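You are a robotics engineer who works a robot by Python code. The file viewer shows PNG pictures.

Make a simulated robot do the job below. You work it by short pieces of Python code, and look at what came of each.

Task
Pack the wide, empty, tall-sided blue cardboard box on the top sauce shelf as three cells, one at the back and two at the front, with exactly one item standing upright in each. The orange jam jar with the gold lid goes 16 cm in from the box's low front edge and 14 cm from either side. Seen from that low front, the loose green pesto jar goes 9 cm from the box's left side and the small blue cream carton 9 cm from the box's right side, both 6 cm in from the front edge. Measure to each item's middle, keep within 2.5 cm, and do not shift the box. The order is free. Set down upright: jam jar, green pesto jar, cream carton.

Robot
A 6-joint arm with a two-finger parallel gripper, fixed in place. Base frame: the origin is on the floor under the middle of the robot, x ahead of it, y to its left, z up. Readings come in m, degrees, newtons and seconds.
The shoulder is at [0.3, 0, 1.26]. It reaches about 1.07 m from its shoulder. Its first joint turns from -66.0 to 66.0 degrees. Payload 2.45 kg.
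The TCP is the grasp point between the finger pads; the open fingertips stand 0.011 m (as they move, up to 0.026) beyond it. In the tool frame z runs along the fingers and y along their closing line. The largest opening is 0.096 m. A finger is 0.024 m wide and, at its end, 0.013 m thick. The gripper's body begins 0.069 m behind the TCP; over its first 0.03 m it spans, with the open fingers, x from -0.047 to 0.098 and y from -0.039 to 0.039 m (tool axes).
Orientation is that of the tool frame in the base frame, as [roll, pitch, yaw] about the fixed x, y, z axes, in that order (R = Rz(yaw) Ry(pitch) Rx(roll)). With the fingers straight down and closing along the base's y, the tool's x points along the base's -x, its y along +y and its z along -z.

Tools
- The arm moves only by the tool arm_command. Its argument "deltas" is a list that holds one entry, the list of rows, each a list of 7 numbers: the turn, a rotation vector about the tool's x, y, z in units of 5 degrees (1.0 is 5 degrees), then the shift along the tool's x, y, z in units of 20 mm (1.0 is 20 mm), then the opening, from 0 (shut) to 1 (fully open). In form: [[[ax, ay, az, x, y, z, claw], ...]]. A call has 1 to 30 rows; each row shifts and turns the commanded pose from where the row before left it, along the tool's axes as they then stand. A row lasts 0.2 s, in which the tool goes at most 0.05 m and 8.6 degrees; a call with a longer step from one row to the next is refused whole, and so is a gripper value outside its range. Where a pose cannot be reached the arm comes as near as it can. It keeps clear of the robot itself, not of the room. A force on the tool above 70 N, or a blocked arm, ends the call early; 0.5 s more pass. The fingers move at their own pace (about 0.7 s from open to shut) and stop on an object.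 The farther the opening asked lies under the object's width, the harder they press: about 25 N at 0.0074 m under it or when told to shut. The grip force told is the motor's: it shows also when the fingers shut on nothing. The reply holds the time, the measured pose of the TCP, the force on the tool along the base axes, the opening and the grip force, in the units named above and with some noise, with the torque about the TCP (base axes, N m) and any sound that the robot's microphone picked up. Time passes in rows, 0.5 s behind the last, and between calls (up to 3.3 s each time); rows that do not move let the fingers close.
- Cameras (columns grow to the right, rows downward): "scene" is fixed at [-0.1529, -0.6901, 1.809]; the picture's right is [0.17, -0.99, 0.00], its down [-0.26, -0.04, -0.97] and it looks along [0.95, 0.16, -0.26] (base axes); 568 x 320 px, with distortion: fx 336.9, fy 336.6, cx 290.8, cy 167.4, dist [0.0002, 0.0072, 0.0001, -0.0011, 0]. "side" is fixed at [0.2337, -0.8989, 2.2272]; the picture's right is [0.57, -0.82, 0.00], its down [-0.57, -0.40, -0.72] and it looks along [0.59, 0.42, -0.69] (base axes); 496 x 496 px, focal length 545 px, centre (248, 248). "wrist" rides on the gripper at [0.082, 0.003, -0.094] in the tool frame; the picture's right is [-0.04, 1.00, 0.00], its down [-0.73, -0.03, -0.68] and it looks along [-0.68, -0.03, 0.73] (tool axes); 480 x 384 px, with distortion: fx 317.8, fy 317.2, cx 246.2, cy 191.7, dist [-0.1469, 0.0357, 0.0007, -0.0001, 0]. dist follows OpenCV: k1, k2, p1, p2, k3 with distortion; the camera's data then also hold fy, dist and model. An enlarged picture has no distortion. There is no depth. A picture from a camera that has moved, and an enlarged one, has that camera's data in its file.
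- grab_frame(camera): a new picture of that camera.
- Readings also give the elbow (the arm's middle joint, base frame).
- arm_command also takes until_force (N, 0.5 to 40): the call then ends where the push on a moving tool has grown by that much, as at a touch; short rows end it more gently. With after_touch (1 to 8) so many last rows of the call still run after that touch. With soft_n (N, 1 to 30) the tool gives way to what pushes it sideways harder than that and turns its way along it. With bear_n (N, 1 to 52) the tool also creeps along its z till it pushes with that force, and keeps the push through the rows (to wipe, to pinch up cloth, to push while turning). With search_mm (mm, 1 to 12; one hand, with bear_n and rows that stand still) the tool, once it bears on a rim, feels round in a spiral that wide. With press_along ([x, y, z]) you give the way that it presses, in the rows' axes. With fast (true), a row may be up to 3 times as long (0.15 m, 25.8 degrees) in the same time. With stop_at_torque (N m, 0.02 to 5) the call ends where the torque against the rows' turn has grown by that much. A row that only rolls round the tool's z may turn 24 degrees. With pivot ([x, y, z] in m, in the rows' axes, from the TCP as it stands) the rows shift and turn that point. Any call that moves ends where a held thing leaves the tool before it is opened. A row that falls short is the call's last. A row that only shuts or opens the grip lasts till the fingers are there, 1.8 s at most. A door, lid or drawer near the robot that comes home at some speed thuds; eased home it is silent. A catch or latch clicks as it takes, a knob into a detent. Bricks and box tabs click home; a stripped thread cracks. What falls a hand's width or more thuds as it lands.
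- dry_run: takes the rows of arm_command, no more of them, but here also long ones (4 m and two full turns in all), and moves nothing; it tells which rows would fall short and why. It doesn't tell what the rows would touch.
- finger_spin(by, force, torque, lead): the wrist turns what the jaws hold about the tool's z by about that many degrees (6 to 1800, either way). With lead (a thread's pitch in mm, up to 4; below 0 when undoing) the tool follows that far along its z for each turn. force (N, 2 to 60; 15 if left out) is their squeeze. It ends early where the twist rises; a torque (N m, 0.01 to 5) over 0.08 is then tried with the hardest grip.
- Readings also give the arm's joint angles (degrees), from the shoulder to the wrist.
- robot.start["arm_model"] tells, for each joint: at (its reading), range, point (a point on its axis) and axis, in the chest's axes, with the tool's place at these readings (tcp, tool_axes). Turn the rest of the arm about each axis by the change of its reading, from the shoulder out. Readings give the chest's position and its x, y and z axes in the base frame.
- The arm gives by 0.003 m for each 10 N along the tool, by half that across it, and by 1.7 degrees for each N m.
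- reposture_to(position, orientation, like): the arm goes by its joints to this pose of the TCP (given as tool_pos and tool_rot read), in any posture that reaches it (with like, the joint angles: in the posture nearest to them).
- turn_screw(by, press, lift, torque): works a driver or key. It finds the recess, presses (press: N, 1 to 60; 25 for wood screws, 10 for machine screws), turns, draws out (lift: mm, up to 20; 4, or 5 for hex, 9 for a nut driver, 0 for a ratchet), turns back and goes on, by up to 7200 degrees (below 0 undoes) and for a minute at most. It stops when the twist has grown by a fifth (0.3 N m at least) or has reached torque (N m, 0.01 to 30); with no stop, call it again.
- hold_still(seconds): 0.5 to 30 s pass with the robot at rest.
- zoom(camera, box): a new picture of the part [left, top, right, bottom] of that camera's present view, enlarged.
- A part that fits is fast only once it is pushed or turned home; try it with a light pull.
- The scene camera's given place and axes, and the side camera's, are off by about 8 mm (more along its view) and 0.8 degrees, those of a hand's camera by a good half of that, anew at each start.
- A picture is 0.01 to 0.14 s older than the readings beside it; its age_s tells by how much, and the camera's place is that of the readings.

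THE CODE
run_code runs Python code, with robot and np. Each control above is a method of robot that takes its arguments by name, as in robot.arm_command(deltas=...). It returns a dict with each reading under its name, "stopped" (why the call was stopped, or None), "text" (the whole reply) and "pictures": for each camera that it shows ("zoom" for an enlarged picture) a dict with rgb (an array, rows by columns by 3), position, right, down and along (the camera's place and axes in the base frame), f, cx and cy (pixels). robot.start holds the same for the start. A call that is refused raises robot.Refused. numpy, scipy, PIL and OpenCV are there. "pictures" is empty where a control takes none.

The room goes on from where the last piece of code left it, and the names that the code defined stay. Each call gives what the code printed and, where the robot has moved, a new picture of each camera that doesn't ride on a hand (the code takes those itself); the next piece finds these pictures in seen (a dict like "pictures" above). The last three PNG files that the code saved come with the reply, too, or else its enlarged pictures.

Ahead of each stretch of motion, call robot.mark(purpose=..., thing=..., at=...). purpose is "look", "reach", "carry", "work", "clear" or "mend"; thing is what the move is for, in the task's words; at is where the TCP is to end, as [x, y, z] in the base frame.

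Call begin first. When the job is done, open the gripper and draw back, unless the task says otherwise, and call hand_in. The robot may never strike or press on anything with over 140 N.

Request:
begin()

```text
The code runs in /workdir/runs/start0.
clock: 0.0
tool_pos: [1.0214, -0.0616, 0.8836]
tool_rot: [-180.0, -0.1, -179.9]
force: [-0.1, -0.9, 0.3]
moment: [-0.05, 0.01, 0.0]
grip_width: 0.0959
gripper_force: 0.1
joint angles: [4.9, 45.6, 0.0, 69.5, 0.0, -115.0, -4.9]
elbow: [0.6458, -0.0259, 0.9804]
chest position: [0.3027, 0.0012, 1.2586]
chest axes: [[1.0, 0.0, -0.0021], [0.0, 1.0, 0.0], [0.0021, 0.0, 1.0]]
at 0 s; pictures: scene, side
```

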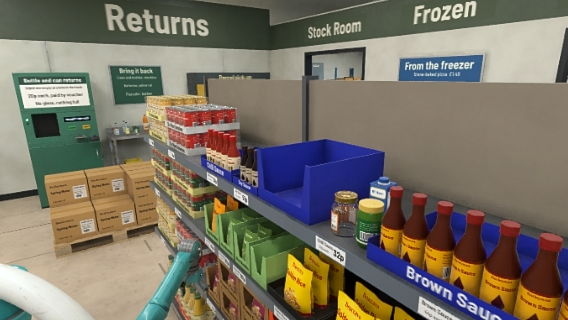

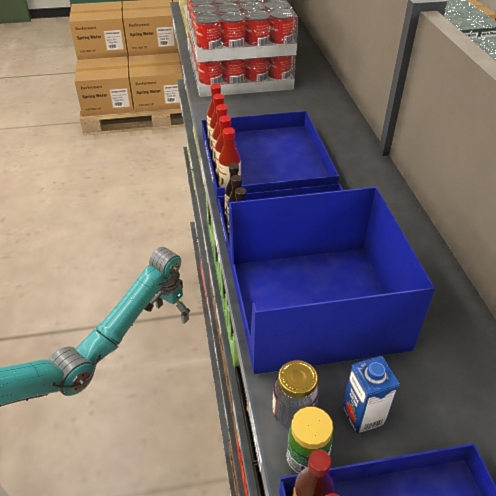

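```python
import json
s=robot.start
for k,v in s.items():
    if k!='pictures': print(k,v)
for k,p in s['pictures'].items():
    print(k,{a:b for a,b in p.items() if a!='rgb'})
from PIL import Image
z1=robot.zoom(camera='side',box=[200,160,460,420])
z2=robot.zoom(camera='side',box=[260,340,416,496])
z3=robot.zoom(camera='scene',box=[240,120,420,260])
for i,z in enumerate([z1,z2,z3]):
    p=z['pictures']['zoom']; print({a:b for a,b in p.items() if a!='rgb'},p['rgb'].shape)
```

```text
stopped None
text clock: 0.0
tool_pos: [1.0214, -0.0616, 0.8836]
tool_rot: [-180.0, -0.1, -179.9]
force: [-0.1, -0.9, 0.3]
moment: [-0.05, 0.01, 0.0]
grip_width: 0.0959
gripper_force: 0.1
joint angles: [4.9, 45.6, 0.0, 69.5, 0.0, -115.0, -4.9]
elbow: [0.6458, -0.0259, 0.9804]
chest position: [0.3027, 0.0012, 1.2586]
chest axes: [[1.0, 0.0, -0.0021], [0.0, 1.0, 0.0], [0.0021, 0.0, 1.0]]
clock 0.0
tool_pos [1.0214, -0.0616, 0.8836]
tool_rot [-180.0, -0.1, -179.9]
force [-0.1, -0.9, 0.3]
moment [-0.05, 0.01, 0.0]
grip_width 0.0959
gripper_force 0.1
joint angles [4.9, 45.6, 0.0, 69.5, 0.0, -115.0, -4.9]
elbow [0.6458, -0.0259, 0.9804]
chest position [0.3027, 0.0012, 1.2586]
chest axes [[1.0, 0.0, -0.0021], [0.0, 1.0, 0.0], [0.0021, 0.0, 1.0]]
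arm_model {'at': [4.87, 45.57, 0.0, 69.47, 0.0, -114.99, -4.87], 'range': [[-64.0, 64.0], [-84.0, 124.0], [0.0, 0.0], [2.0, 147.0], [-164.0, 164.0], [-115.0, 115.0], [-172.0, 172.0]], 'point': [[-0.0028, 0.0, 0.101], [-0.0026, 0.0, 0.001], [0.0926, -0.0081, -0.0923], [0.3434, -0.0294, -0.2806], [0.4747, -0.0406, -0.2641], [0.7168, -0.0613, -0.1499], [0.7171, -0.0613, -0.2199]], 'axis': [[0.0021, 0.0, -1.0], [-0.0849, -0.9964, -0.0002], [0.0, 0.0, 0.0], [-0.0849, -0.9964, -0.0002], [0.9018, -0.077, 0.4252], [-0.0849, -0.9964, -0.0002], [0.0031, 0.0, -1.0]], 'slides': [False, False, False, False, False, False, False], 'tcp': [0.7175, -0.0613, -0.3715], 'tool_axes': [[-1.0, 0.0, -0.0031], [0.0, 1.0, 0.0], [0.0031, 0.0, -1.0]]}
scene {'position': array([-0.1529, -0.6901,  1.809 ]), 'right': array([ 0.1695, -0.9855,  0.    ]), 'down': array([-0.2567, -0.0442, -0.9655]), 'along': array([ 0.9515,  0.1637, -0.2605]), 'f': 336.9, 'cx': 290.8, 'cy': 167.4, 'fy': 336.6, 'dist': array([ 0.0002,  0.0072,  0.0001, -0.0011,  0.    ]), 'model': 'radial', 'age_s': 0.108}
wrist {'position': array([ 0.9386, -0.0575,  0.9781]), 'right': array([ 3.990e-02,  9.992e-01, -2.000e-04]), 'down': array([ 0.7343, -0.0292,  0.6783]), 'along': array([ 0.6777, -0.0271, -0.7348]), 'f': 317.8, 'cx': 246.2, 'cy': 191.7, 'fy': 317.2, 'dist': array([-1.469e-01,  3.570e-02,  7.000e-04, -1.000e-04,  0.000e+00]), 'model': 'radial', 'age_s': 0.096}
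side {'position': array([ 0.2337, -0.8989,  2.2272]), 'right': array([ 0.5743, -0.8187,  0.    ]), 'down': array([-0.5652, -0.3965, -0.7234]), 'along': array([ 0.5922,  0.4154, -0.6904]), 'f': 544.6, 'cx': 248.0, 'cy': 248.0, 'age_s': 0.125}
{'position': array([ 0.2337, -0.8989,  2.2272]), 'right': array([ 0.5743, -0.8187,  0.    ]), 'down': array([-0.5652, -0.3965, -0.7234]), 'along': array([ 0.5922,  0.4154, -0.6904]), 'f': 1038.9, 'cx': 91.6, 'cy': 167.9, 'age_s': 0.125} (496, 496, 3)
{'position': array([ 0.2337, -0.8989,  2.2272]), 'right': array([ 0.5743, -0.8187,  0.    ]), 'down': array([-0.5652, -0.3965, -0.7234]), 'along': array([ 0.5922,  0.4154, -0.6904]), 'f': 1731.4, 'cx': -38.2, 'cy': -292.5, 'age_s': 0.125} (496, 496, 3)
{'position': array([-0.1529, -0.6901,  1.809 ]), 'right': array([ 0.1695, -0.9855,  0.    ]), 'down': array([-0.2567, -0.0442, -0.9655]), 'along': array([ 0.9515,  0.1637, -0.2605]), 'f': 767.1, 'cx': 194.6, 'cy': 107.9, 'age_s': 0.108} (319, 568, 3)
at 0 s; pictures: 002_zoom.png, 003_zoom.png, 004_zoom.png
```

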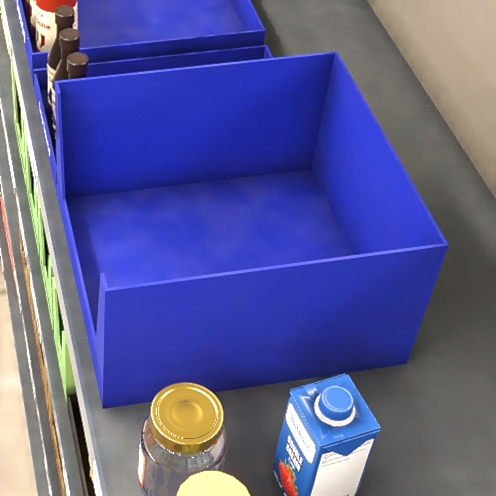

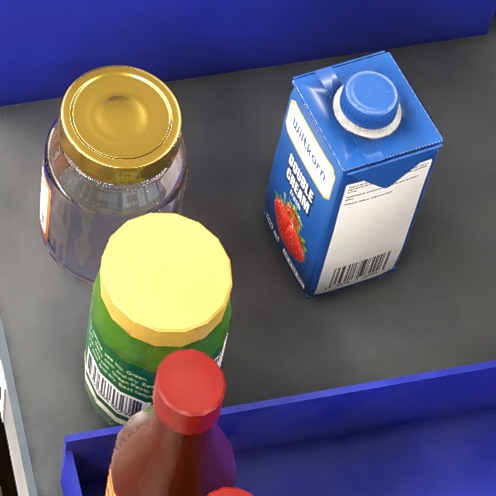

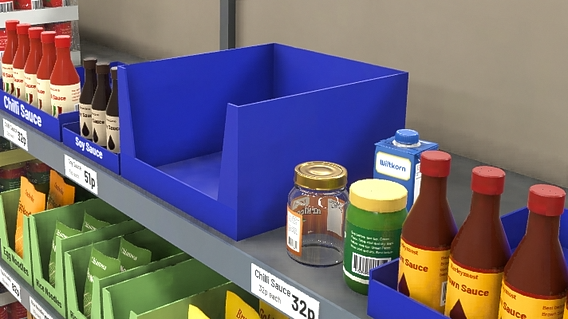

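```python
import cv2
from scipy.spatial.transform import Rotation as Rot
def ray(p,u,v):
    f=p['f'];fy=p.get('fy',f)
    if 'dist' in p and p['dist'] is not None:
        K=np.array([[f,0,p['cx']],[0,fy,p['cy']],[0,0,1.]])
        x,y=cv2.undistortPoints(np.array([[[u,v]]],float),K,np.array(p['dist'],float))[0,0]
    else:
        x=(u-p['cx'])/f;y=(v-p['cy'])/fy
    d=np.array(p['right'])*x+np.array(p['down'])*y+np.array(p['along'])
    return np.array(p['position']),d/np.linalg.norm(d)
def proj(p,X):
    X=np.atleast_2d(X)-np.array(p['position'])
    c=np.stack([X@p['right'],X@p['down'],X@p['along']],1)
    f=p['f'];fy=p.get('fy',f)
    K=np.array([[f,0,p['cx']],[0,fy,p['cy']],[0,0,1.]])
    d=np.array(p['dist'],float) if 'dist' in p and p['dist'] is not None else np.zeros(5)
    return cv2.projectPoints(c,np.zeros(3),np.zeros(3),K,d)[0][:,0]
def tri(*rs):
    A=np.zeros((3,3));b=np.zeros(3)
    for o,d in rs:
        M=np.eye(3)-np.outer(d,d);A+=M;b+=M@o
    X=np.linalg.solve(A,b)
    return X,[float(np.linalg.norm(np.cross(X-o,d))) for o,d in rs]
def onz(r,z):
    o,d=r;return o+d*(z-o[2])/d[2]
def Z(cam,box):
    return robot.zoom(camera=cam,box=box)['pictures']['zoom']
def save(p,name,sc=2):
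    im=Image.fromarray(p['rgb'] if isinstance(p,dict) else p);im.resize((int(im.width*sc),int(im.height*sc)),Image.LANCZOS).save(name)
np.set_printoptions(precision=4,suppress=True)
A1=z1['pictures']['zoom'];A2=z2['pictures']['zoom'];B1=z3['pictures']['zoom']
B2=Z('scene',[240,135,400,230])
B3=Z('scene',[305,170,435,252])
save(A1,'a1.png');save(B2,'b2.png');save(B3,'b3.png')
```

```text
at 0 s; pictures: a1.png, b2.png, b3.png
```

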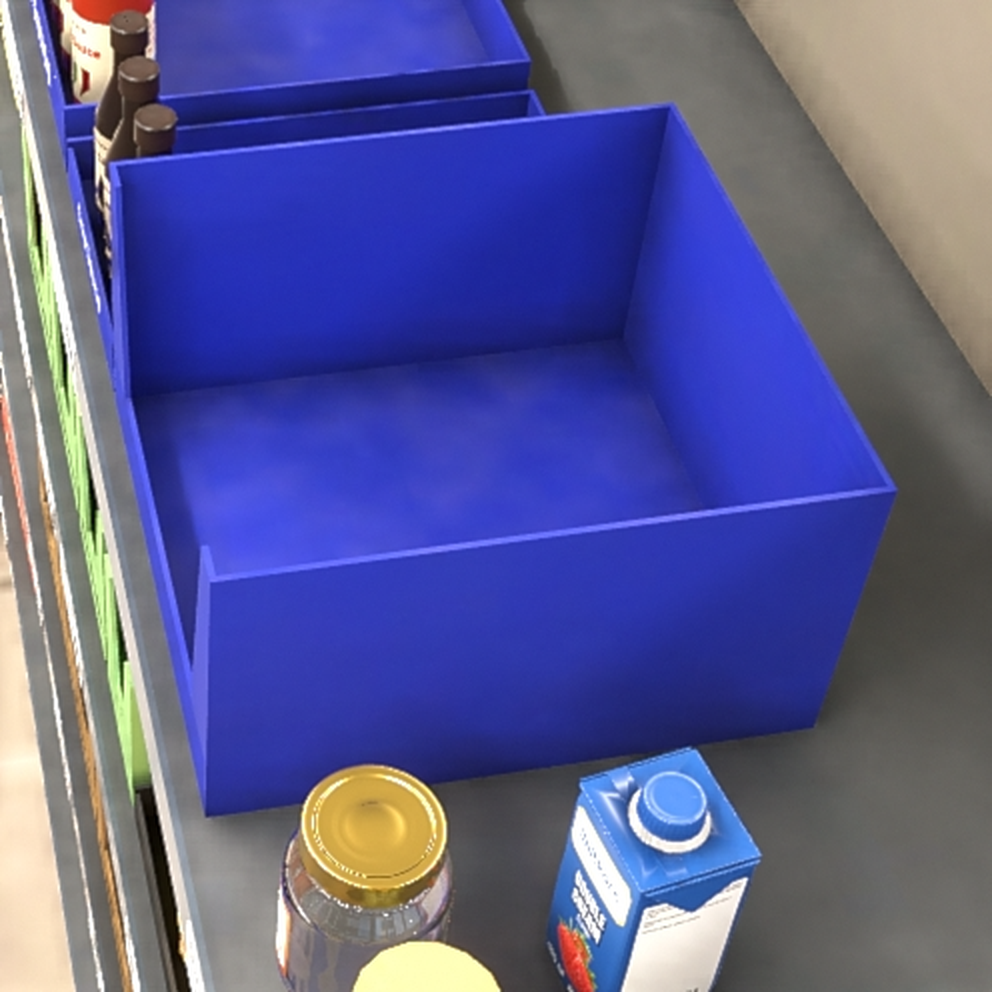

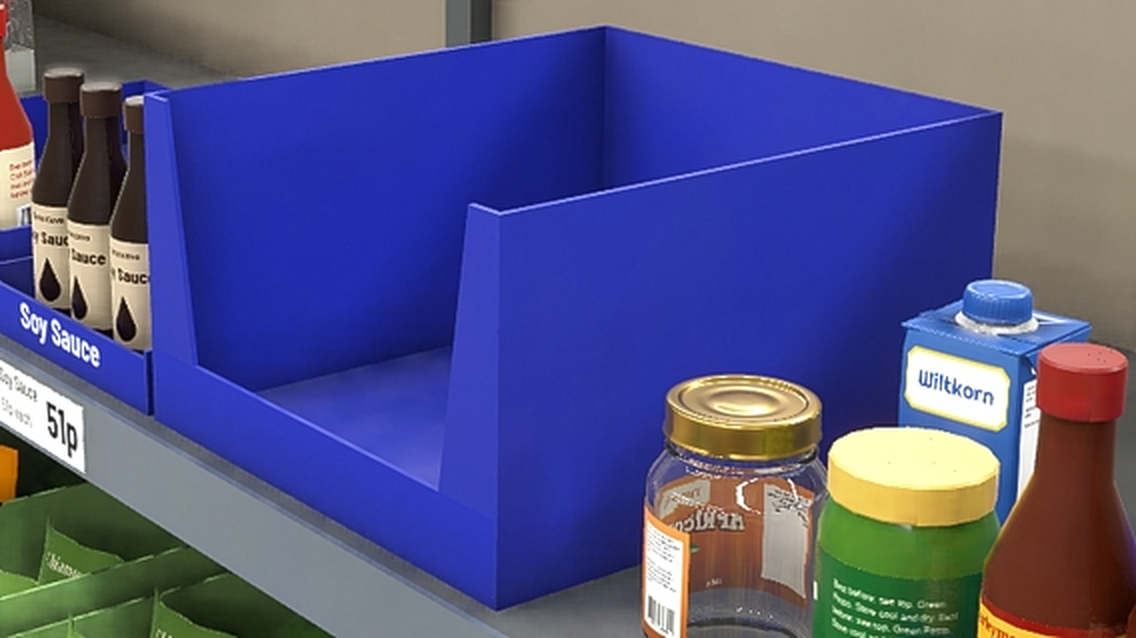

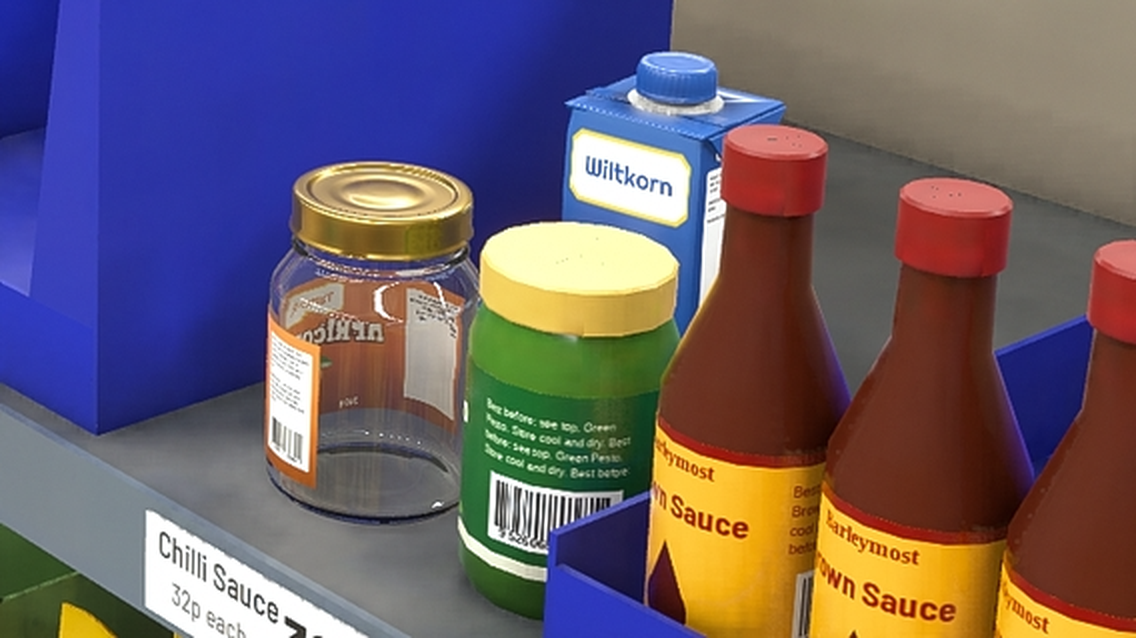

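```python
def R2(p,u,v,sc=2): return ray(p,(u+.5)/sc-.5,(v+.5)/sc-.5)
pts={
'FLtop':((A1,112,163),(B2,145,93)),
'BLtop':((A1,673,102),(B2,606,26)),
'BRtop':((A1,896,490),(B2,1002,112)),
'FRtop':((A1,210,582),(B2,499,214)),
'FRbot':((A1,206,817),(B2,497,610)),
'FRtab':((A1,201,546),(B2,470,204)),
'jamtop':((A1,374,822),(B3,383,189)),
'cap':((A1,675,797),(B3,677,63)),
'cFL':((A1,580,779),(B3,566,102)),
'cBR':((A1,760,858),(B3,786,102)),
'pesto':((A2,334,544),(B3,580,258)),
'bottle1':((A2,380,766),(B3,775,141)),
}
P={}
for k,(a,b) in pts.items():
    P[k],e=tri(R2(*a),R2(*b));print(k,P[k],np.round(e,4))
for a,b in [('FLtop','BLtop'),('FRtop','BRtop'),('FLtop','FRtop'),('BLtop','BRtop'),('FRbot','FRtop')]:
    d=P[b]-P[a];print(a,b,d,np.linalg.norm(d),np.degrees(np.arctan2(d[1],d[0])))
save(s['pictures']['scene'],'sc.png',2.5);save(s['pictures']['side'],'si.png',2);save(s['pictures']['wrist'],'wr.png',2)
```

```text
FLtop [ 0.867  -0.4083  1.5845] [0.0035 0.0035]
BLtop [ 1.0677 -0.6133  1.5872] [0.0042 0.0042]
BRtop [ 0.8773 -0.8046  1.5883] [0.0038 0.0038]
FRtop [ 0.6756 -0.5993  1.5848] [0.0028 0.0028]
FRbot [ 0.6732 -0.6008  1.4223] [0.0025 0.0025]
FRtab [ 0.6888 -0.5861  1.5848] [0.0024 0.0024]
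jamtop [ 0.6538 -0.6939  1.5242] [0.0023 0.0023]
cap [ 0.712  -0.7897  1.5537] [0.0032 0.0032]
cFL [ 0.7082 -0.7538  1.5394] [0.0028 0.0028]
cBR [ 0.7144 -0.826   1.5414] [0.0032 0.0032]
pesto [ 0.5947 -0.7528  1.5267] [0.003 0.003]
bottle1 [ 0.5289 -0.7954  1.5876] [0.0029 0.0029]
FLtop BLtop [ 0.2008 -0.205   0.0027] 0.2869425222584767 -45.59513464164168
FRtop BRtop [ 0.2017 -0.2054  0.0035] 0.28788116804037034 -45.51220718428558
FLtop FRtop [-0.1914 -0.1909  0.0002] 0.27036760766576834 -135.06912663492508
BLtop BRtop [-0.1905 -0.1913  0.0011] 0.2699631905666379 -134.87112206494928
FRbot FRtop [0.0024 0.0016 0.1625] 0.16250306317527696 33.35783834971387
at 0 s; pictures: sc.png, si.png, wr.png
```

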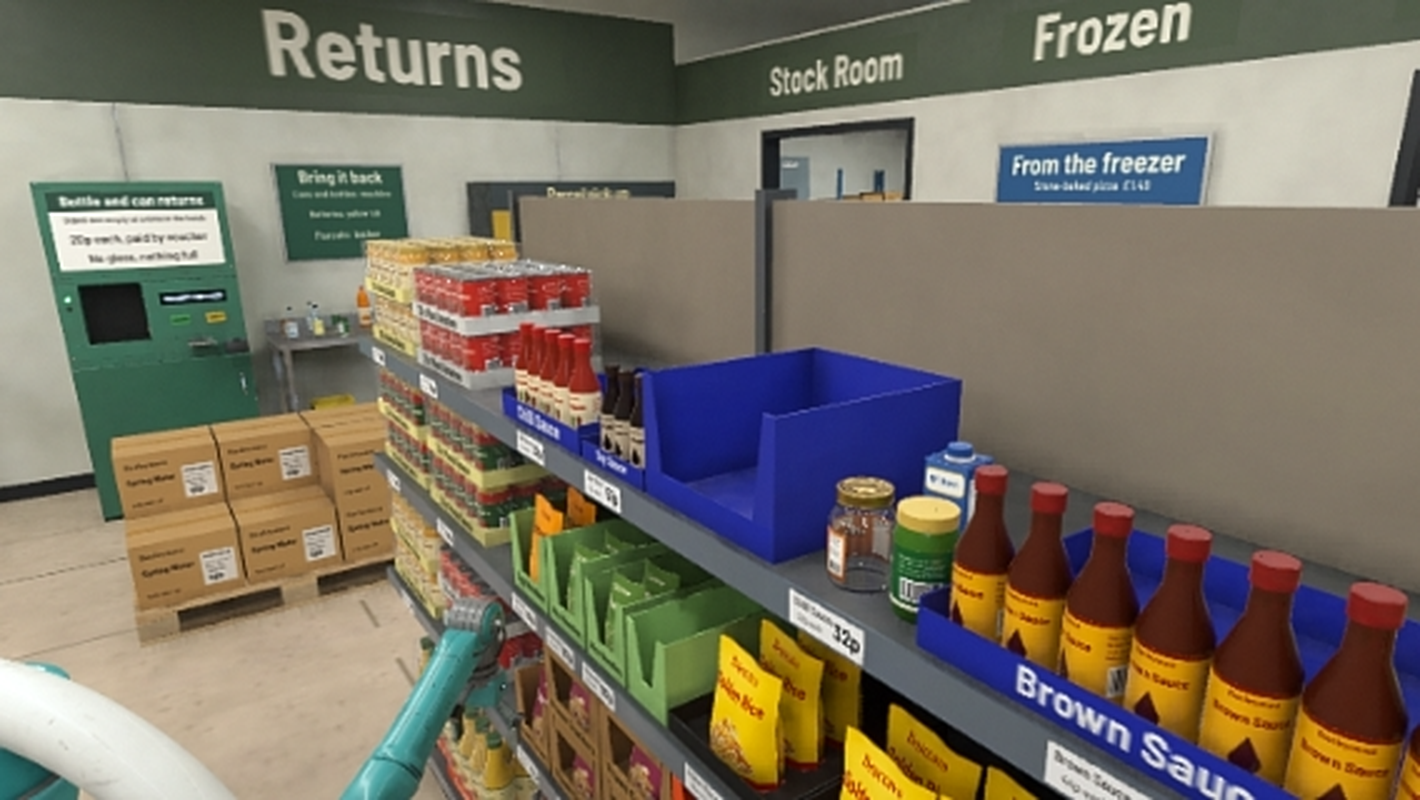

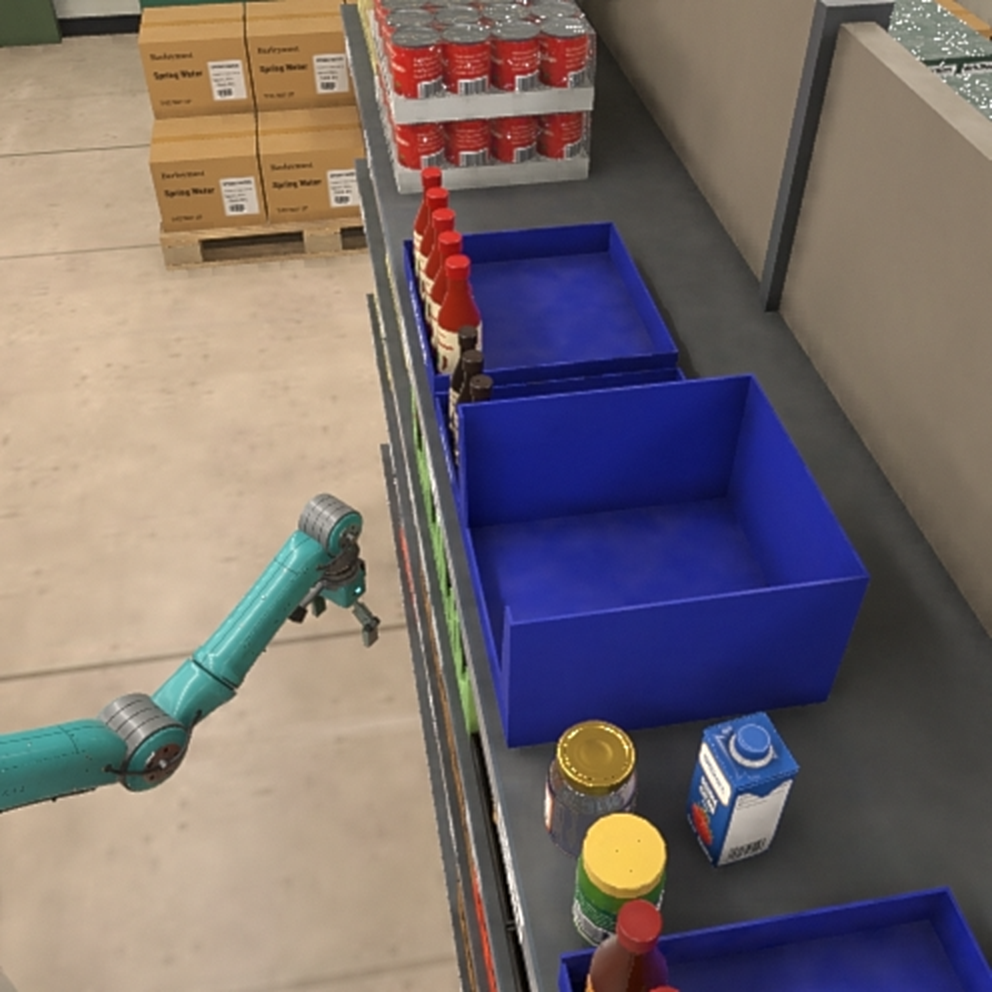

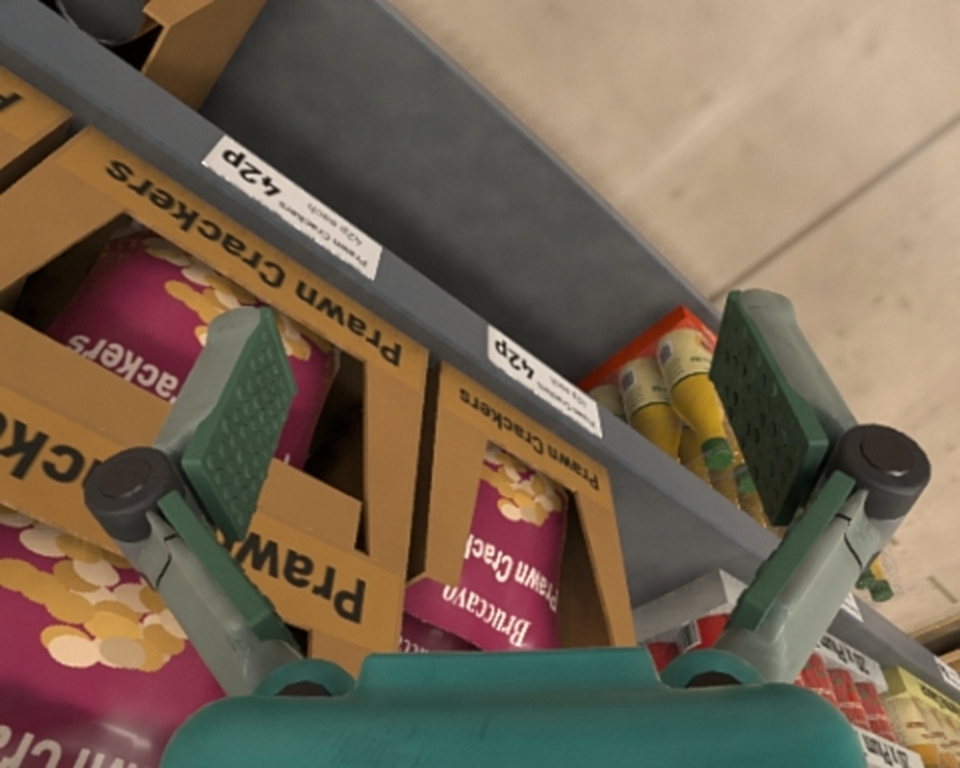

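```python
from scipy.optimize import least_squares
am=s['arm_model'];CH=np.array(s['chest position']);CA=np.array(s['chest axes']).T
def fk(q,allp=False):
    Rm=np.eye(3);t=np.zeros(3);ps=[]
    for i in range(7):
        a=np.array(am['axis'][i]);p=np.array(am['point'][i])
        ps.append(CH+CA@(Rm@p+t))
        if np.linalg.norm(a)<.5: continue
        Ri=Rot.from_rotvec(a/np.linalg.norm(a)*np.radians(q[i]-am['at'][i])).as_matrix()
        t=Rm@(p-Ri@p)+t;Rm=Rm@Ri
    pos=CH+CA@(Rm@np.array(am['tcp'])+t);Rt=CA@Rm@np.array(am['tool_axes']).T
    Rt=Rot.from_matrix(Rt).as_matrix()
    return (pos,Rt,np.array(ps)) if allp else (pos,Rt)
q0=np.array(s['joint angles'])
print(fk(q0,True))
idx=[0,1,3,4,5,6]
def ik(pos,Rt,qi=None):
    qi=np.array([55,90,70,0,-100,0.]) if qi is None else np.array(qi)[idx]
    def full(x):
        q=np.zeros(7);q[idx]=x;return q
    def f(x):
        p,Rr=fk(full(x));return np.r_[(p-pos),0.2*Rot.from_matrix(Rr@Rt.T).as_rotvec()]
    r=least_squares(f,qi);return full(r.x),np.linalg.norm(r.fun)
def ori(yaw,th):
    y=np.radians(yaw);t=np.radians(th)
    z=np.array([np.cos(y)*np.cos(t),np.sin(y)*np.cos(t),-np.sin(t)]);yy=np.array([-np.sin(y),np.cos(y),0]);return np.stack([np.cross(yy,z),yy,z],1)
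ang=np.radians(-45.2);D=np.array([np.cos(ang),np.sin(ang),0]);L=np.array([-D[1],D[0],0]);O=np.array([0.3,0,0])
def S(X): X=np.array(X)-O;return np.stack([X@D,X@L,X[...,2]],-1)
def W(d,l,z): return O+d*D+l*L+np.array([0,0,z])
for k in P: print(k,S(P[k]))
for name,X,yaws in [('jam',[.654,-.694,1.517],[-55,-60,-63]),('pesto',[.595,-.753,1.518],[-70,-80,-85]),('carton',[.712,-.79,1.52],[-45,-50,-57])]:
    for yaw in yaws:
        for th in [20,35,45]:
            q,e=ik(np.array(X),ori(yaw,th));print(name,yaw,th,np.round(q,1),round(e,4))
G1=Z('side',[125,240,210,325]);G2=Z('scene',[140,230,250,300]);A3=Z('side',[255,345,385,475])
save(G1,'g1.png');save(G2,'g2.png');save(A3,'a3.png')
```

```text
(array([ 1.0196, -0.0605,  0.8862]), array([[-1.    ,  0.    ,  0.0019],
       [-0.    ,  1.    , -0.0001],
       [-0.0019, -0.0001, -1.    ]]), array([[ 0.3001,  0.0012,  1.3596],
       [ 0.3001,  0.0012,  1.2596],
       [ 0.3952, -0.007 ,  1.1662],
       [ 0.6456, -0.0284,  0.9775],
       [ 0.777 , -0.0397,  0.9938],
       [ 1.0192, -0.0605,  1.1078],
       [ 1.0194, -0.0605,  1.0378]]))
FLtop [0.6892 0.1146 1.5845]
BLtop [0.9761 0.1126 1.5872]
BRtop [ 0.9777 -0.1573  1.5883]
FRtop [ 0.6898 -0.1558  1.5848]
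FRbot [ 0.6893 -0.1585  1.4223]
FRtab [ 0.6898 -0.1371  1.5848]
jamtop [ 0.7417 -0.2379  1.5242]
cap [ 0.8507 -0.2641  1.5537]
cFL [ 0.8224 -0.2415  1.5394]
cBR [ 0.8781 -0.288   1.5414]
pesto [ 0.7418 -0.3213  1.5267]
bottle1 [ 0.7257 -0.3981  1.5876]
jam -55 20 [ 65.9  79.3   0.   87.5  10.3 -97.1  -2.5] 0.0
jam -55 35 [  65.4   87.1    0.    75.9    9.  -108.3   -3.2] 0.0
jam -55 45 [  65.    92.7    0.    65.9    7.7 -113.8   -4. ] 0.0
jam -60 20 [ 64.1  79.2   0.   88.    3.9 -97.3  -0.9] 0.0
jam -60 35 [  63.9   87.     0.    76.4    3.4 -108.4   -1.2] 0.0
jam -60 45 [  63.8   92.5    0.    66.3    2.9 -113.9   -1.5] 0.0
jam -63 20 [ 63.   79.2   0.   88.1   0.  -97.3  -0. ] 0.0
jam -63 35 [  63.    87.     0.    76.4    0.  -108.4   -0. ] 0.0
jam -63 45 [  63.    92.5    0.    66.4    0.  -113.9   -0. ] 0.0
pesto -70 20 [ 68.2  80.8   0.   82.1  -1.7 -92.9   0.5] 0.0
pesto -70 35 [  68.3   89.     0.    69.6   -1.5 -103.6    0.7] 0.0
pesto -70 45 [  68.3   95.1    0.    58.3   -1.3 -108.4    0.8] 0.0
pesto -80 20 [ 64.8  81.1   0.   81.  -14.3 -92.6   4.7] 0.0
pesto -80 35 [  65.4   89.3    0.    68.5  -12.3 -103.4    5.6] 0.0
pesto -80 45 [  66.    95.5    0.    57.2  -10.4 -108.3    6.7] 0.0
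pesto -85 20 [ 63.2  81.4   0.   79.7 -20.5 -92.4   6.9] 0.0
pesto -85 35 [  64.    89.6    0.    67.3  -17.5 -103.2    8.3] 0.0
pesto -85 45 [  64.8   95.9    0.    56.   -14.9 -108.1    9.8] 0.0
carton -45 20 [ 67.7  88.3   0.   58.6  21.6 -79.2 -12.4] 0.0
carton -45 35 [ 66.8  99.7   0.   39.5  17.8 -86.4 -14.1] 0.0
carton -45 45 [ 66.1 113.9   0.   11.2  14.8 -81.1 -17.3] 0.0061
carton -50 20 [ 66.2  87.7   0.   60.4  15.5 -79.2  -8.7] 0.0
carton -50 35 [ 65.6  98.7   0.   41.9  12.8 -86.8  -9.9] 0.0
carton -50 45 [ 65.1 114.1   0.   11.1  10.7 -80.7 -12.4] 0.0036
carton -57 20 [ 64.2  87.1   0.   61.9   6.8 -79.3  -3.7] 0.0
carton -57 35 [ 63.9  98.    0.   43.8   5.6 -87.   -4.3] 0.0
carton -57 45 [ 63.7 114.3   0.   11.2   4.8 -80.4  -5.5] 0.0015
at 0 s; pictures: g1.png, g2.png, a3.png
```

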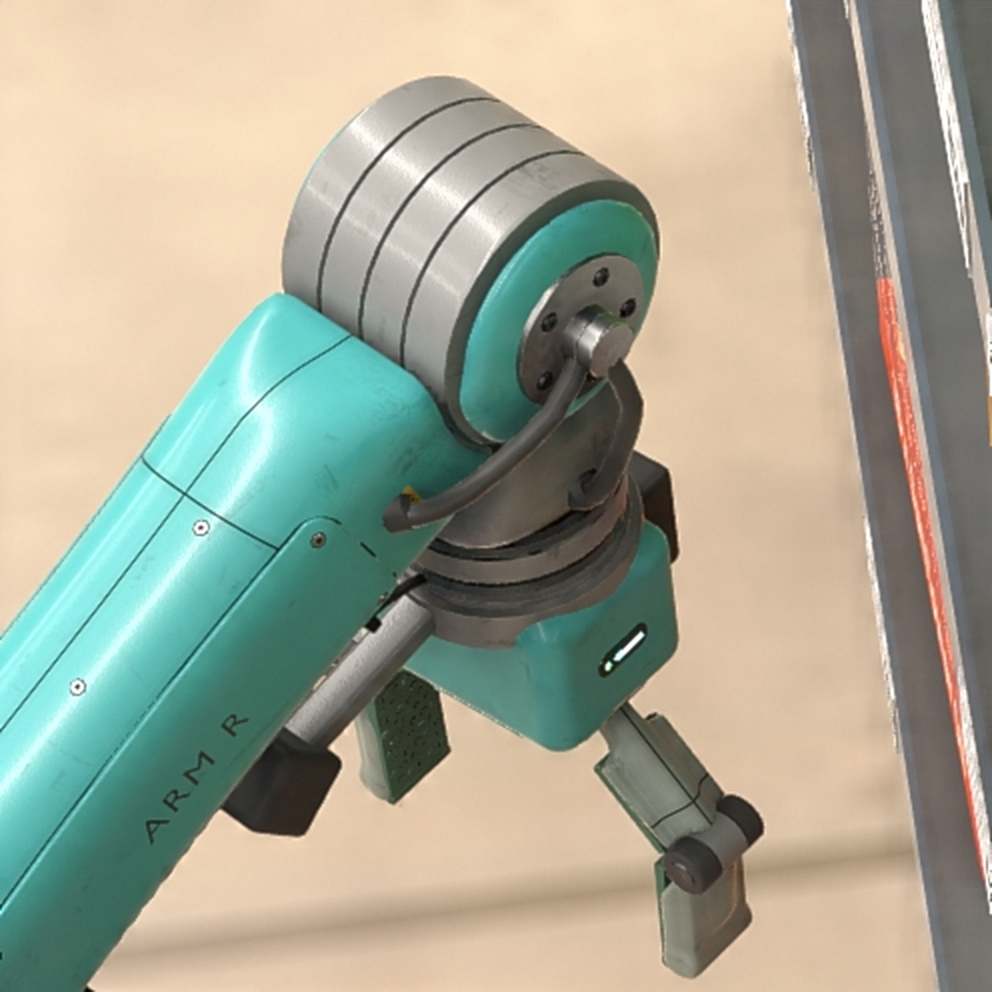

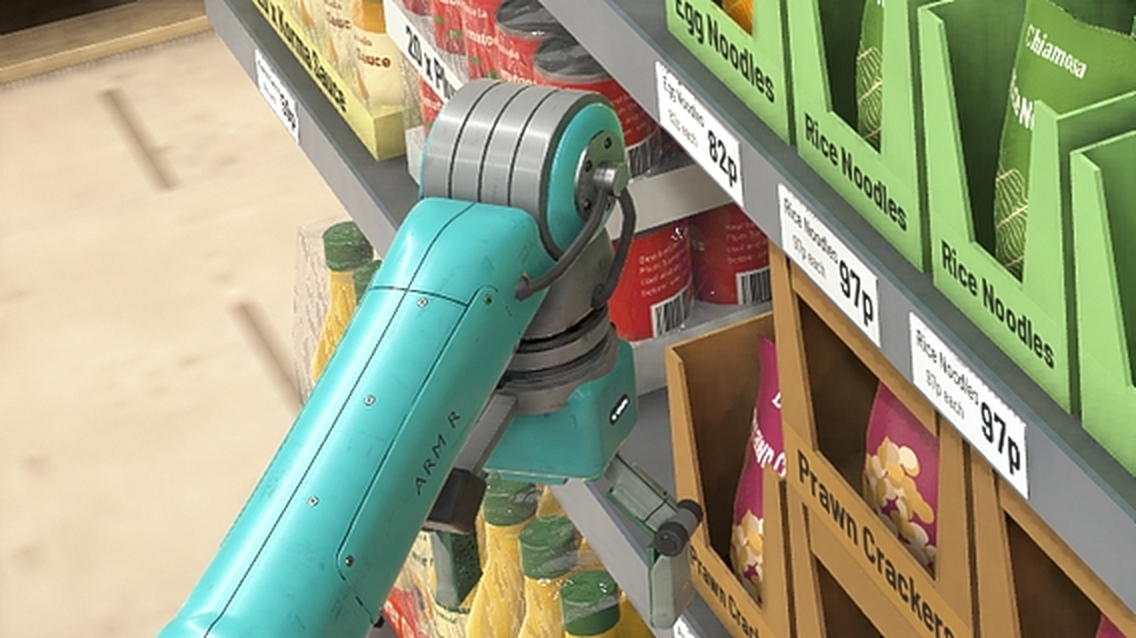

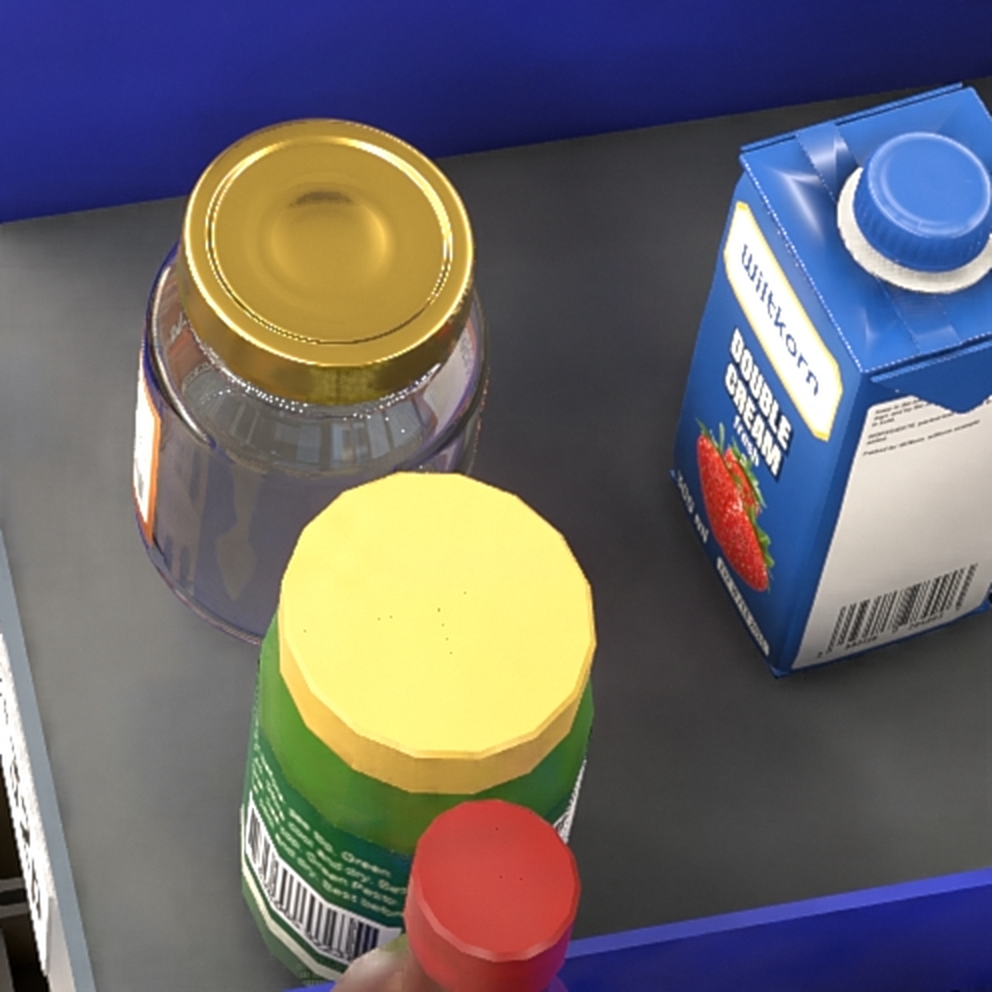

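```python
def Rof(r): return Rot.from_euler('xyz',r['tool_rot'],degrees=True).as_matrix()
cur=[np.array(s['tool_pos']),Rof(s),1.0]
def rows_from(poses,start=None):
    p,Rm=(cur if start is None else start)[:2];out=[]
    for pn,Rn,g in poses:
        rv=np.degrees(Rot.from_matrix(Rm.T@Rn).as_rotvec())/5;sh=Rm.T@(pn-p)/0.02
        out.append([float(x) for x in np.r_[rv,sh,g]]);p,Rm=pn,Rn
    return out
mid=(W(.6,-.1,1.55),ori(-55,20),1)
for name,X,yaws in [('jam',[.654,-.694,1.517],[-50,-55,-60]),('pesto',[.595,-.753,1.518],[-75,-80,-85]),('carton',[.712,-.79,1.52],[-45,-50,-57])]:
    for yaw in yaws:
        r=robot.dry_run(deltas=[rows_from([mid,(np.array(X),ori(yaw,30),1)])]);print(name,yaw,r['text'])
# sizes
def at(p,u,v,z): return S(onz(R2(p,u,v),z))
print('jam lid',np.linalg.norm(at(A3,184,232,1.523)-at(A3,474,252,1.523)))
print('jam body',np.linalg.norm(at(A3,141,340,1.49)-at(A3,490,365,1.49)))
print('pesto lid',np.linalg.norm(at(A3,279,605,1.526)-at(A3,596,630,1.526)))
print('pesto body',np.linalg.norm(at(A3,257,680,1.5)-at(A3,593,715,1.5)))
cc=[at(A2,586,158,1.54),at(A2,684,344,1.54),at(A2,886,284,1.54),at(A2,776,104,1.54)]
print(np.array(cc),np.mean(cc,0))
for i in range(4):
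    d=cc[(i+1)%4]-cc[i];print(np.linalg.norm(d),np.degrees(np.arctan2(d[1],d[0])))
print('carton bottom',at(A2,616,594,1.422),at(A2,796,538,1.422),at(A2,528,424,1.422))
def ond(r,dd):
    o,d=r;return S(o+d*(dd-(o-O)@D)/(d@D))
print('lip',ond(R2(B2,198,366),.689),ond(R2(B2,438,492),.689),ond(R2(B2,155,420),.689),ond(R2(B2,497,610),.689))
si=s['pictures']['side'];sc=s['pictures']['scene']
X,e=tri(R2(si,560,955),R2(B3,550,528));print('tray corner',S(X),e)
# finger geometry
wr=s['pictures']['wrist']
def tool_pt(u,v,x):
    o,d=R2(wr,u,v);o=cur[1].T@(o-cur[0]);d=cur[1].T@d;return o+d*(x-o[0])/d[0]
for n,u,v,x in [('tipL in',268,308,.012),('tipL out',212,318,.012),('tipR in',730,291,.012),('tipR out',790,298,.012),('knL',85,487,.016),('knR',930,465,.016),('padL',186,462,.012),('padR',826,442,.012),('baseL',228,695,.012),('baseR',790,685,.012)]:
    print(n,tool_pt(u,v,x))
```

```text
jam -50 would fall short: row 1, 2 (row 1: joint 5 at its end (1 is at the shoulder); short by 0.872 m and 86.0 degrees; no clear posture reaches the last pose from here; it does with the tool turned by [-5.0, 6.0, -13.0] degrees about the base axes)
jam -55 would fall short: row 1, 2 (row 1: joint 5 at its end (1 is at the shoulder); short by 0.872 m and 86.0 degrees; no clear posture reaches the last pose from here; it does with the tool turned by [-4.0, 6.0, -13.0] degrees about the base axes)
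jam -60 would fall short: row 1, 2 (row 1: joint 5 at its end (1 is at the shoulder); short by 0.872 m and 86.0 degrees; no clear posture reaches the last pose from here; it does with the tool turned by [-4.0, 7.0, -13.0] degrees about the base axes)
pesto -75 would fall short: row 1, 2 (row 1: joint 5 at its end (1 is at the shoulder); short by 0.872 m and 86.0 degrees; no clear posture reaches the last pose from here; it does with the tool turned by [-2.0, 7.0, -13.0] degrees about the base axes)
pesto -80 would fall short: row 1, 2 (row 1: joint 5 at its end (1 is at the shoulder); short by 0.872 m and 86.0 degrees; no clear posture reaches the last pose from here; it does with the tool turned by [-1.0, 7.0, -13.0] degrees about the base axes)
pesto -85 would fall short: row 1, 2 (row 1: joint 5 at its end (1 is at the shoulder); short by 0.872 m and 86.0 degrees; no clear posture reaches the last pose from here; it does with the tool turned by [-1.0, 7.0, -13.0] degrees about the base axes)
carton -45 would fall short: row 1, 2 (row 1: joint 5 at its end (1 is at the shoulder); short by 0.872 m and 86.0 degrees; no clear posture reaches the last pose from here; it does with the tool turned by [-11.0, 11.0, -26.0] degrees about the base axes)
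carton -50 would fall short: row 1, 2 (row 1: joint 5 at its end (1 is at the shoulder); short by 0.872 m and 86.0 degrees; no clear posture reaches the last pose from here; it does with the tool turned by [-12.0, -3.0, -9.0] degrees about the base axes)
carton -57 would fall short: row 1, 2 (row 1: joint 5 at its end (1 is at the shoulder); short by 0.872 m and 86.0 degrees; no clear posture reaches the last pose from here; it does with the tool turned by [-12.0, -1.0, -9.0] degrees about the base axes)
jam lid 0.0569419062302963
jam body 0.07018555319834908
pesto lid 0.05751854990154557
pesto body 0.062327045079993
[[ 0.8234 -0.2459  1.54  ]
 [ 0.83   -0.2971  1.54  ]
 [ 0.8804 -0.2901  1.54  ]
 [ 0.8726 -0.2389  1.54  ]] [ 0.8516 -0.268   1.54  ]
0.05163893072602953 -82.67175121110965
0.05083628781438115 7.932761978315739
0.05174533624093503 98.60883148508005
0.04968101898736412 -171.94536301390391
carton bottom [ 0.8316 -0.2957  1.422 ] [ 0.8808 -0.2889  1.422 ] [ 0.8238 -0.2469  1.422 ]
lip [0.689  0.0759 1.4605] [ 0.689  -0.1154  1.4596] [0.689  0.119  1.4202] [ 0.689  -0.1553  1.4223]
tray corner [ 0.6893 -0.3616  1.4712] [0.0025037807609227234, 0.0025037807609224086]
tipL in [ 0.012  -0.0434  0.0066]
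tipL out [ 0.012  -0.0544  0.0041]
tipR in [0.012  0.0477 0.0071]
tipR out [0.012  0.059  0.0044]
knL [ 0.016  -0.0577 -0.0413]
knR [ 0.016   0.0627 -0.0414]
padL [ 0.012  -0.0461 -0.0333]
padR [ 0.012   0.0516 -0.0328]
baseL [ 0.012  -0.0289 -0.0685]
baseR [ 0.012   0.0344 -0.0686]
at 0 s; pictures: scene, side
```

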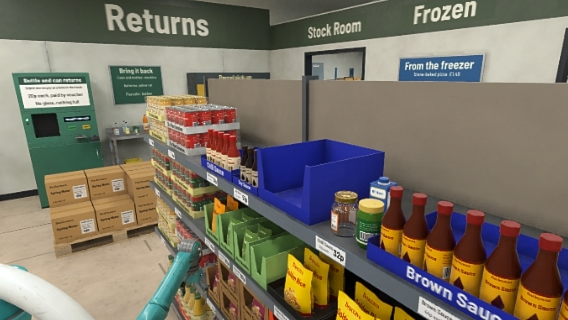

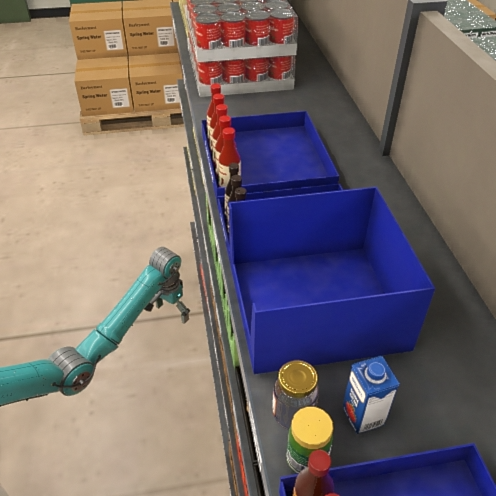

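```python
qm,e=ik(W(.6,-.1,1.6),ori(-55,20));print(qm,e)
path=[]
for t in np.linspace(0,1,13)[1:]:
    q=q0+(qm-q0)*t;q[5]+=5*np.sin(np.pi*t);q[3]+=15*np.sin(np.pi*t)
    p,Rm=fk(q);path.append((p,Rm,1));print(S(p))
print(robot.dry_run(deltas=[rows_from(path)]))
for name,X,yaws in [('jam',[.654,-.694,1.517],[-50,-55,-60,-63,-66,-70]),('pesto',[.595,-.753,1.518],[-75,-80,-85,-90]),('carton',[.712,-.79,1.52],[-50,-57,-60,-65])]:
    for yaw in yaws:
        r=robot.dry_run(deltas=[rows_from(path+[(np.array(X),ori(yaw,30),1)])]);print(name,yaw,np.round(ik(np.array(X),ori(yaw,30))[0],1),r['text'])
```

```text
[  54.594    87.5382    0.      104.9894   -0.457  -122.5343   -0.1079] 2.190072078803561e-09
[0.6061 0.4442 0.9771]
[0.6494 0.4071 1.0688]
[0.6788 0.3599 1.1569]
[0.695  0.3062 1.2381]
[0.7    0.2496 1.3103]
[0.6966 0.1928 1.3726]
[0.6875 0.1376 1.4256]
[0.6749 0.0848 1.4705]
[0.6598 0.0347 1.5088]
[ 0.6427 -0.0129  1.5421]
[ 0.623  -0.0578  1.572 ]
[ 0.6 -0.1  1.6]
{'stopped': None, 'text': 'would fall short: row 8, 9, 10, 11, 12 (row 8: joint 5 at its end (1 is at the shoulder); short by 0.024 m and 2.0 degrees; no clear posture reaches the last pose from here; it does with the tool turned by [-7.0, -9.0, 10.0] degrees about the base axes)', 'would fall short': 'row 8, 9, 10, 11, 12 (row 8: joint 5 at its end (1 is at the shoulder); short by 0.024 m and 2.0 degrees; no clear posture reaches the last pose from here; it does with the tool turned by [-7.0, -9.0, 10.0] degrees about the base axes)', 'pictures': {}}
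jam -50 [  67.2   84.7    0.    79.4   15.3 -104.7   -4.8] would fall short: row 8, 9, 10, 11, 12, 13 (row 8: joint 5 at its end (1 is at the shoulder); short by 0.024 m and 2.0 degrees; no clear posture reaches the last pose from here; it does with the tool turned by [-5.0, 6.0, -13.0] degrees about the base axes)
jam -55 [  65.6   84.5    0.    80.2    9.5 -105.    -2.9] would fall short: row 8, 9, 10, 11, 12, 13 (row 8: joint 5 at its end (1 is at the shoulder); short by 0.024 m and 2.0 degrees; no clear posture reaches the last pose from here; it does with the tool turned by [-4.0, 6.0, -13.0] degrees about the base axes)
jam -60 [  64.    84.4    0.    80.7    3.6 -105.1   -1.1] would fall short: row 8, 9, 10, 11, 12, 13 (row 8: joint 5 at its end (1 is at the shoulder); short by 0.024 m and 2.0 degrees; no clear posture reaches the last pose from here; it does with the tool turned by [-4.0, 6.0, -13.0] degrees about the base axes)
jam -63 [  63.    84.4    0.    80.7    0.  -105.1   -0. ] would fall short: row 8, 9, 10, 11, 12, 13 (row 8: joint 5 at its end (1 is at the shoulder); short by 0.024 m and 2.0 degrees; another posture of the arm reaches the last pose)
jam -66 [  62.    84.4    0.    80.7   -3.5 -105.1    1.1] would fall short: row 8, 9, 10, 11, 12, 13 (row 8: joint 5 at its end (1 is at the shoulder); short by 0.024 m and 2.0 degrees; another posture of the arm reaches the last pose)
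jam -70 [  60.8   84.5    0.    80.4   -8.3 -105.     2.5] would fall short: row 8, 9, 10, 11, 12, 13 (row 8: joint 5 at its end (1 is at the shoulder); short by 0.024 m and 2.0 degrees; another posture of the arm reaches the last pose)
pesto -75 [  66.7   86.2    0.    73.9   -7.3 -100.4    2.9] would fall short: row 8, 9, 10, 11, 12, 13 (row 8: joint 5 at its end (1 is at the shoulder); short by 0.024 m and 2.0 degrees; no clear posture reaches the last pose from here; it does with the tool turned by [-2.0, 7.0, -13.0] degrees about the base axes)
pesto -80 [  65.2   86.4    0.    73.2  -13.  -100.2    5.2] would fall short: row 8, 9, 10, 11, 12, 13 (row 8: joint 5 at its end (1 is at the shoulder); short by 0.024 m and 2.0 degrees; no clear posture reaches the last pose from here; it does with the tool turned by [-1.0, 7.0, -13.0] degrees about the base axes)
pesto -85 [  63.7   86.8    0.    72.   -18.6 -100.     7.7] would fall short: row 8, 9, 10, 11, 12, 13 (row 8: joint 5 at its end (1 is at the shoulder); short by 0.024 m and 2.0 degrees; no clear posture reaches the last pose from here; it does with the tool turned by [-1.0, 7.0, -13.0] degrees about the base axes)
pesto -90 [ 62.3  87.3   0.   70.3 -24.1 -99.8  10.3] would fall short: row 8, 9, 10, 11, 12, 13 (row 8: joint 5 at its end (1 is at the shoulder); short by 0.024 m and 2.0 degrees; another posture of the arm reaches the last pose)
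carton -50 [ 65.9  94.5   0.   49.5  13.7 -85.1  -9.3] would fall short: row 8, 9, 10, 11, 12, 13 (row 8: joint 5 at its end (1 is at the shoulder); short by 0.024 m and 2.0 degrees; no clear posture reaches the last pose from here; it does with the tool turned by [-12.0, -3.0, -9.0] degrees about the base axes)
carton -57 [ 64.   93.9   0.   51.2   6.1 -85.3  -4. ] would fall short: row 8, 9, 10, 11, 12, 13 (row 8: joint 5 at its end (1 is at the shoulder); short by 0.024 m and 2.0 degrees; no clear posture reaches the last pose from here; it does with the tool turned by [-12.0, -1.0, -9.0] degrees about the base axes)
carton -60 [ 63.2  93.8   0.   51.5   2.8 -85.3  -1.8] would fall short: row 8, 9, 10, 11, 12, 13 (row 8: joint 5 at its end (1 is at the shoulder); short by 0.024 m and 2.0 degrees; another posture of the arm reaches the last pose)
carton -65 [ 61.8  93.8   0.   51.5  -2.8 -85.3   1.8] would fall short: row 8, 9, 10, 11, 12, 13 (row 8: joint 5 at its end (1 is at the shoulder); short by 0.024 m and 2.0 degrees; another posture of the arm reaches the last pose)
at 0 s; pictures: scene, side
```

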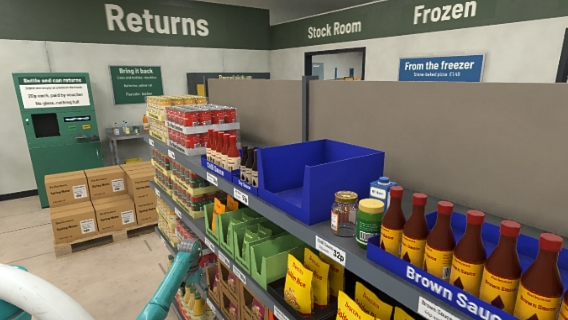

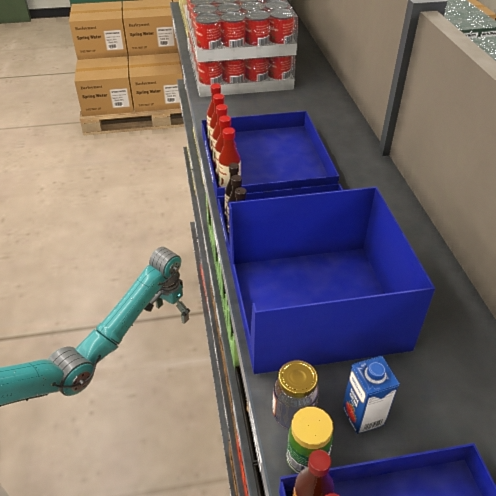

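```python
def onl(r,ll):
    o,d=r;return S(o+d*(ll-(o-O)@L)/(d@L))
e0=S(onz(R2(si,343,8),1.422));print('top shelf end',e0, 'near edge',at(si,535,985,1.422),at(si,470,720,1.422))
for uv in [(355,160),(367,295),(381,446)]: print(onl(R2(si,*uv),e0[1]))
for a,b in [((355,160),(374,452)),((367,295),(387,568))]:
    X,e=tri(R2(si,*a),R2(sc,*b,2.5));print(S(X),e)
def prof(p,u,v,c):
    o,d=R2(p,u,v);c=W(c[0],c[1],0);t=((c-o)[:2]@d[:2])/(d[:2]@d[:2]);X=o+t*d;return round(float(np.linalg.norm((X-c)[:2])),4),round(float(X[2]),4)
print('bottle',[prof(B3,u,v,(.7257,-.398)) for u,v in [(722,145),(721,205),(724,240),(717,285),(690,330),(668,370),(657,420),(647,600)]])
print('bottleR',[prof(B3,u,v,(.7257,-.398)) for u,v in [(828,145),(812,240),(812,290),(835,350),(850,395)]])
print('jam',[prof(B3,u,v,(.7417,-.238)) for u,v in [(293,188),(291,232),(293,248),(280,262),(270,280),(266,310),(266,470)]])
print('jamR',[prof(B3,u,v,(.7417,-.238)) for u,v in [(473,192),(472,238),(468,252),(479,270)]])
print('pesto',[prof(B3,u,v,(.7418,-.3213)) for u,v in [(482,255),(480,298),(472,322),(468,350),(458,560)]])
print('pestoR',[prof(B3,u,v,(.7418,-.3213)) for u,v in [(678,262),(675,308),(681,335)]])
for n,a,b in [('cam corner',(305,835),(470,534)),('cam corner2',(341,760),(487,480)),('hub',(610,347),(617,179)),('knuckle',(683,872),(668,541)),('led',(624,650),(620,409)),('tip',(690,975),(668,623))]:
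    X,e=tri(R2(G1,*a),R2(G2,*b));print(n,cur[1].T@(X-cur[0]),np.round(e,4))
```

```text
top shelf end [0.6705 1.6121 1.422 ] near edge [ 0.6744 -0.3617  1.422 ] [ 0.6627 -0.1262  1.422 ]
[0.6654 1.6121 1.0946]
[0.6631 1.6121 0.7417]
[0.6616 1.6121 0.2521]
[0.6607 1.611  1.1   ] [0.006287127965587868, 0.006287127965588446]
[0.6593 1.6114 0.7465] [0.005222881326918111, 0.005222881326917724]
bottle [(0.016, 1.5859), (0.015, 1.5692), (0.0135, 1.5594), (0.0144, 1.5464), (0.0204, 1.5327), (0.0253, 1.5205), (0.0272, 1.5055), (0.0262, 1.451)]
bottleR [(0.0105, 1.5887), (0.0087, 1.562), (0.0098, 1.548), (0.017, 1.5319), (0.0219, 1.5197)]
jam [(0.0309, 1.524), (0.031, 1.5089), (0.0302, 1.5034), (0.0342, 1.4984), (0.0373, 1.4921), (0.0382, 1.4815), (0.0365, 1.4245)]
jamR [(0.0261, 1.5261), (0.0266, 1.5105), (0.0256, 1.5057), (0.0293, 1.4998)]
pesto [(0.0312, 1.5264), (0.0311, 1.5126), (0.033, 1.5048), (0.0337, 1.4957), (0.0333, 1.4259)]
pestoR [(0.0251, 1.5294), (0.0253, 1.515), (0.0276, 1.5068)]
cam corner [ 0.1255 -0.0317 -0.1335] [0.0012 0.0012]
cam corner2 [ 0.1126 -0.0346 -0.1514] [0.0012 0.0012]
hub [ 0.0395 -0.0695 -0.2567] [0.0025 0.0025]
knuckle [ 0.0537 -0.0869 -0.0869] [0.0018 0.0018]
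led [ 0.0395 -0.0617 -0.1421] [0.0016 0.0016]
tip [ 0.0538 -0.0844 -0.044 ] [0.0022 0.0022]
at 0 s; pictures: none, as the robot has not moved
```

```python
E1=Z('side',[30,330,115,415]);save(E1,'e1.png')
F1=Z('side',[330,0,496,166]);save(F1,'f1.png')
F2=Z('scene',[130,65,330,177]);save(F2,'f2.png')
```

```text
at 0 s; pictures: e1.png, f1.png, f2.png
```

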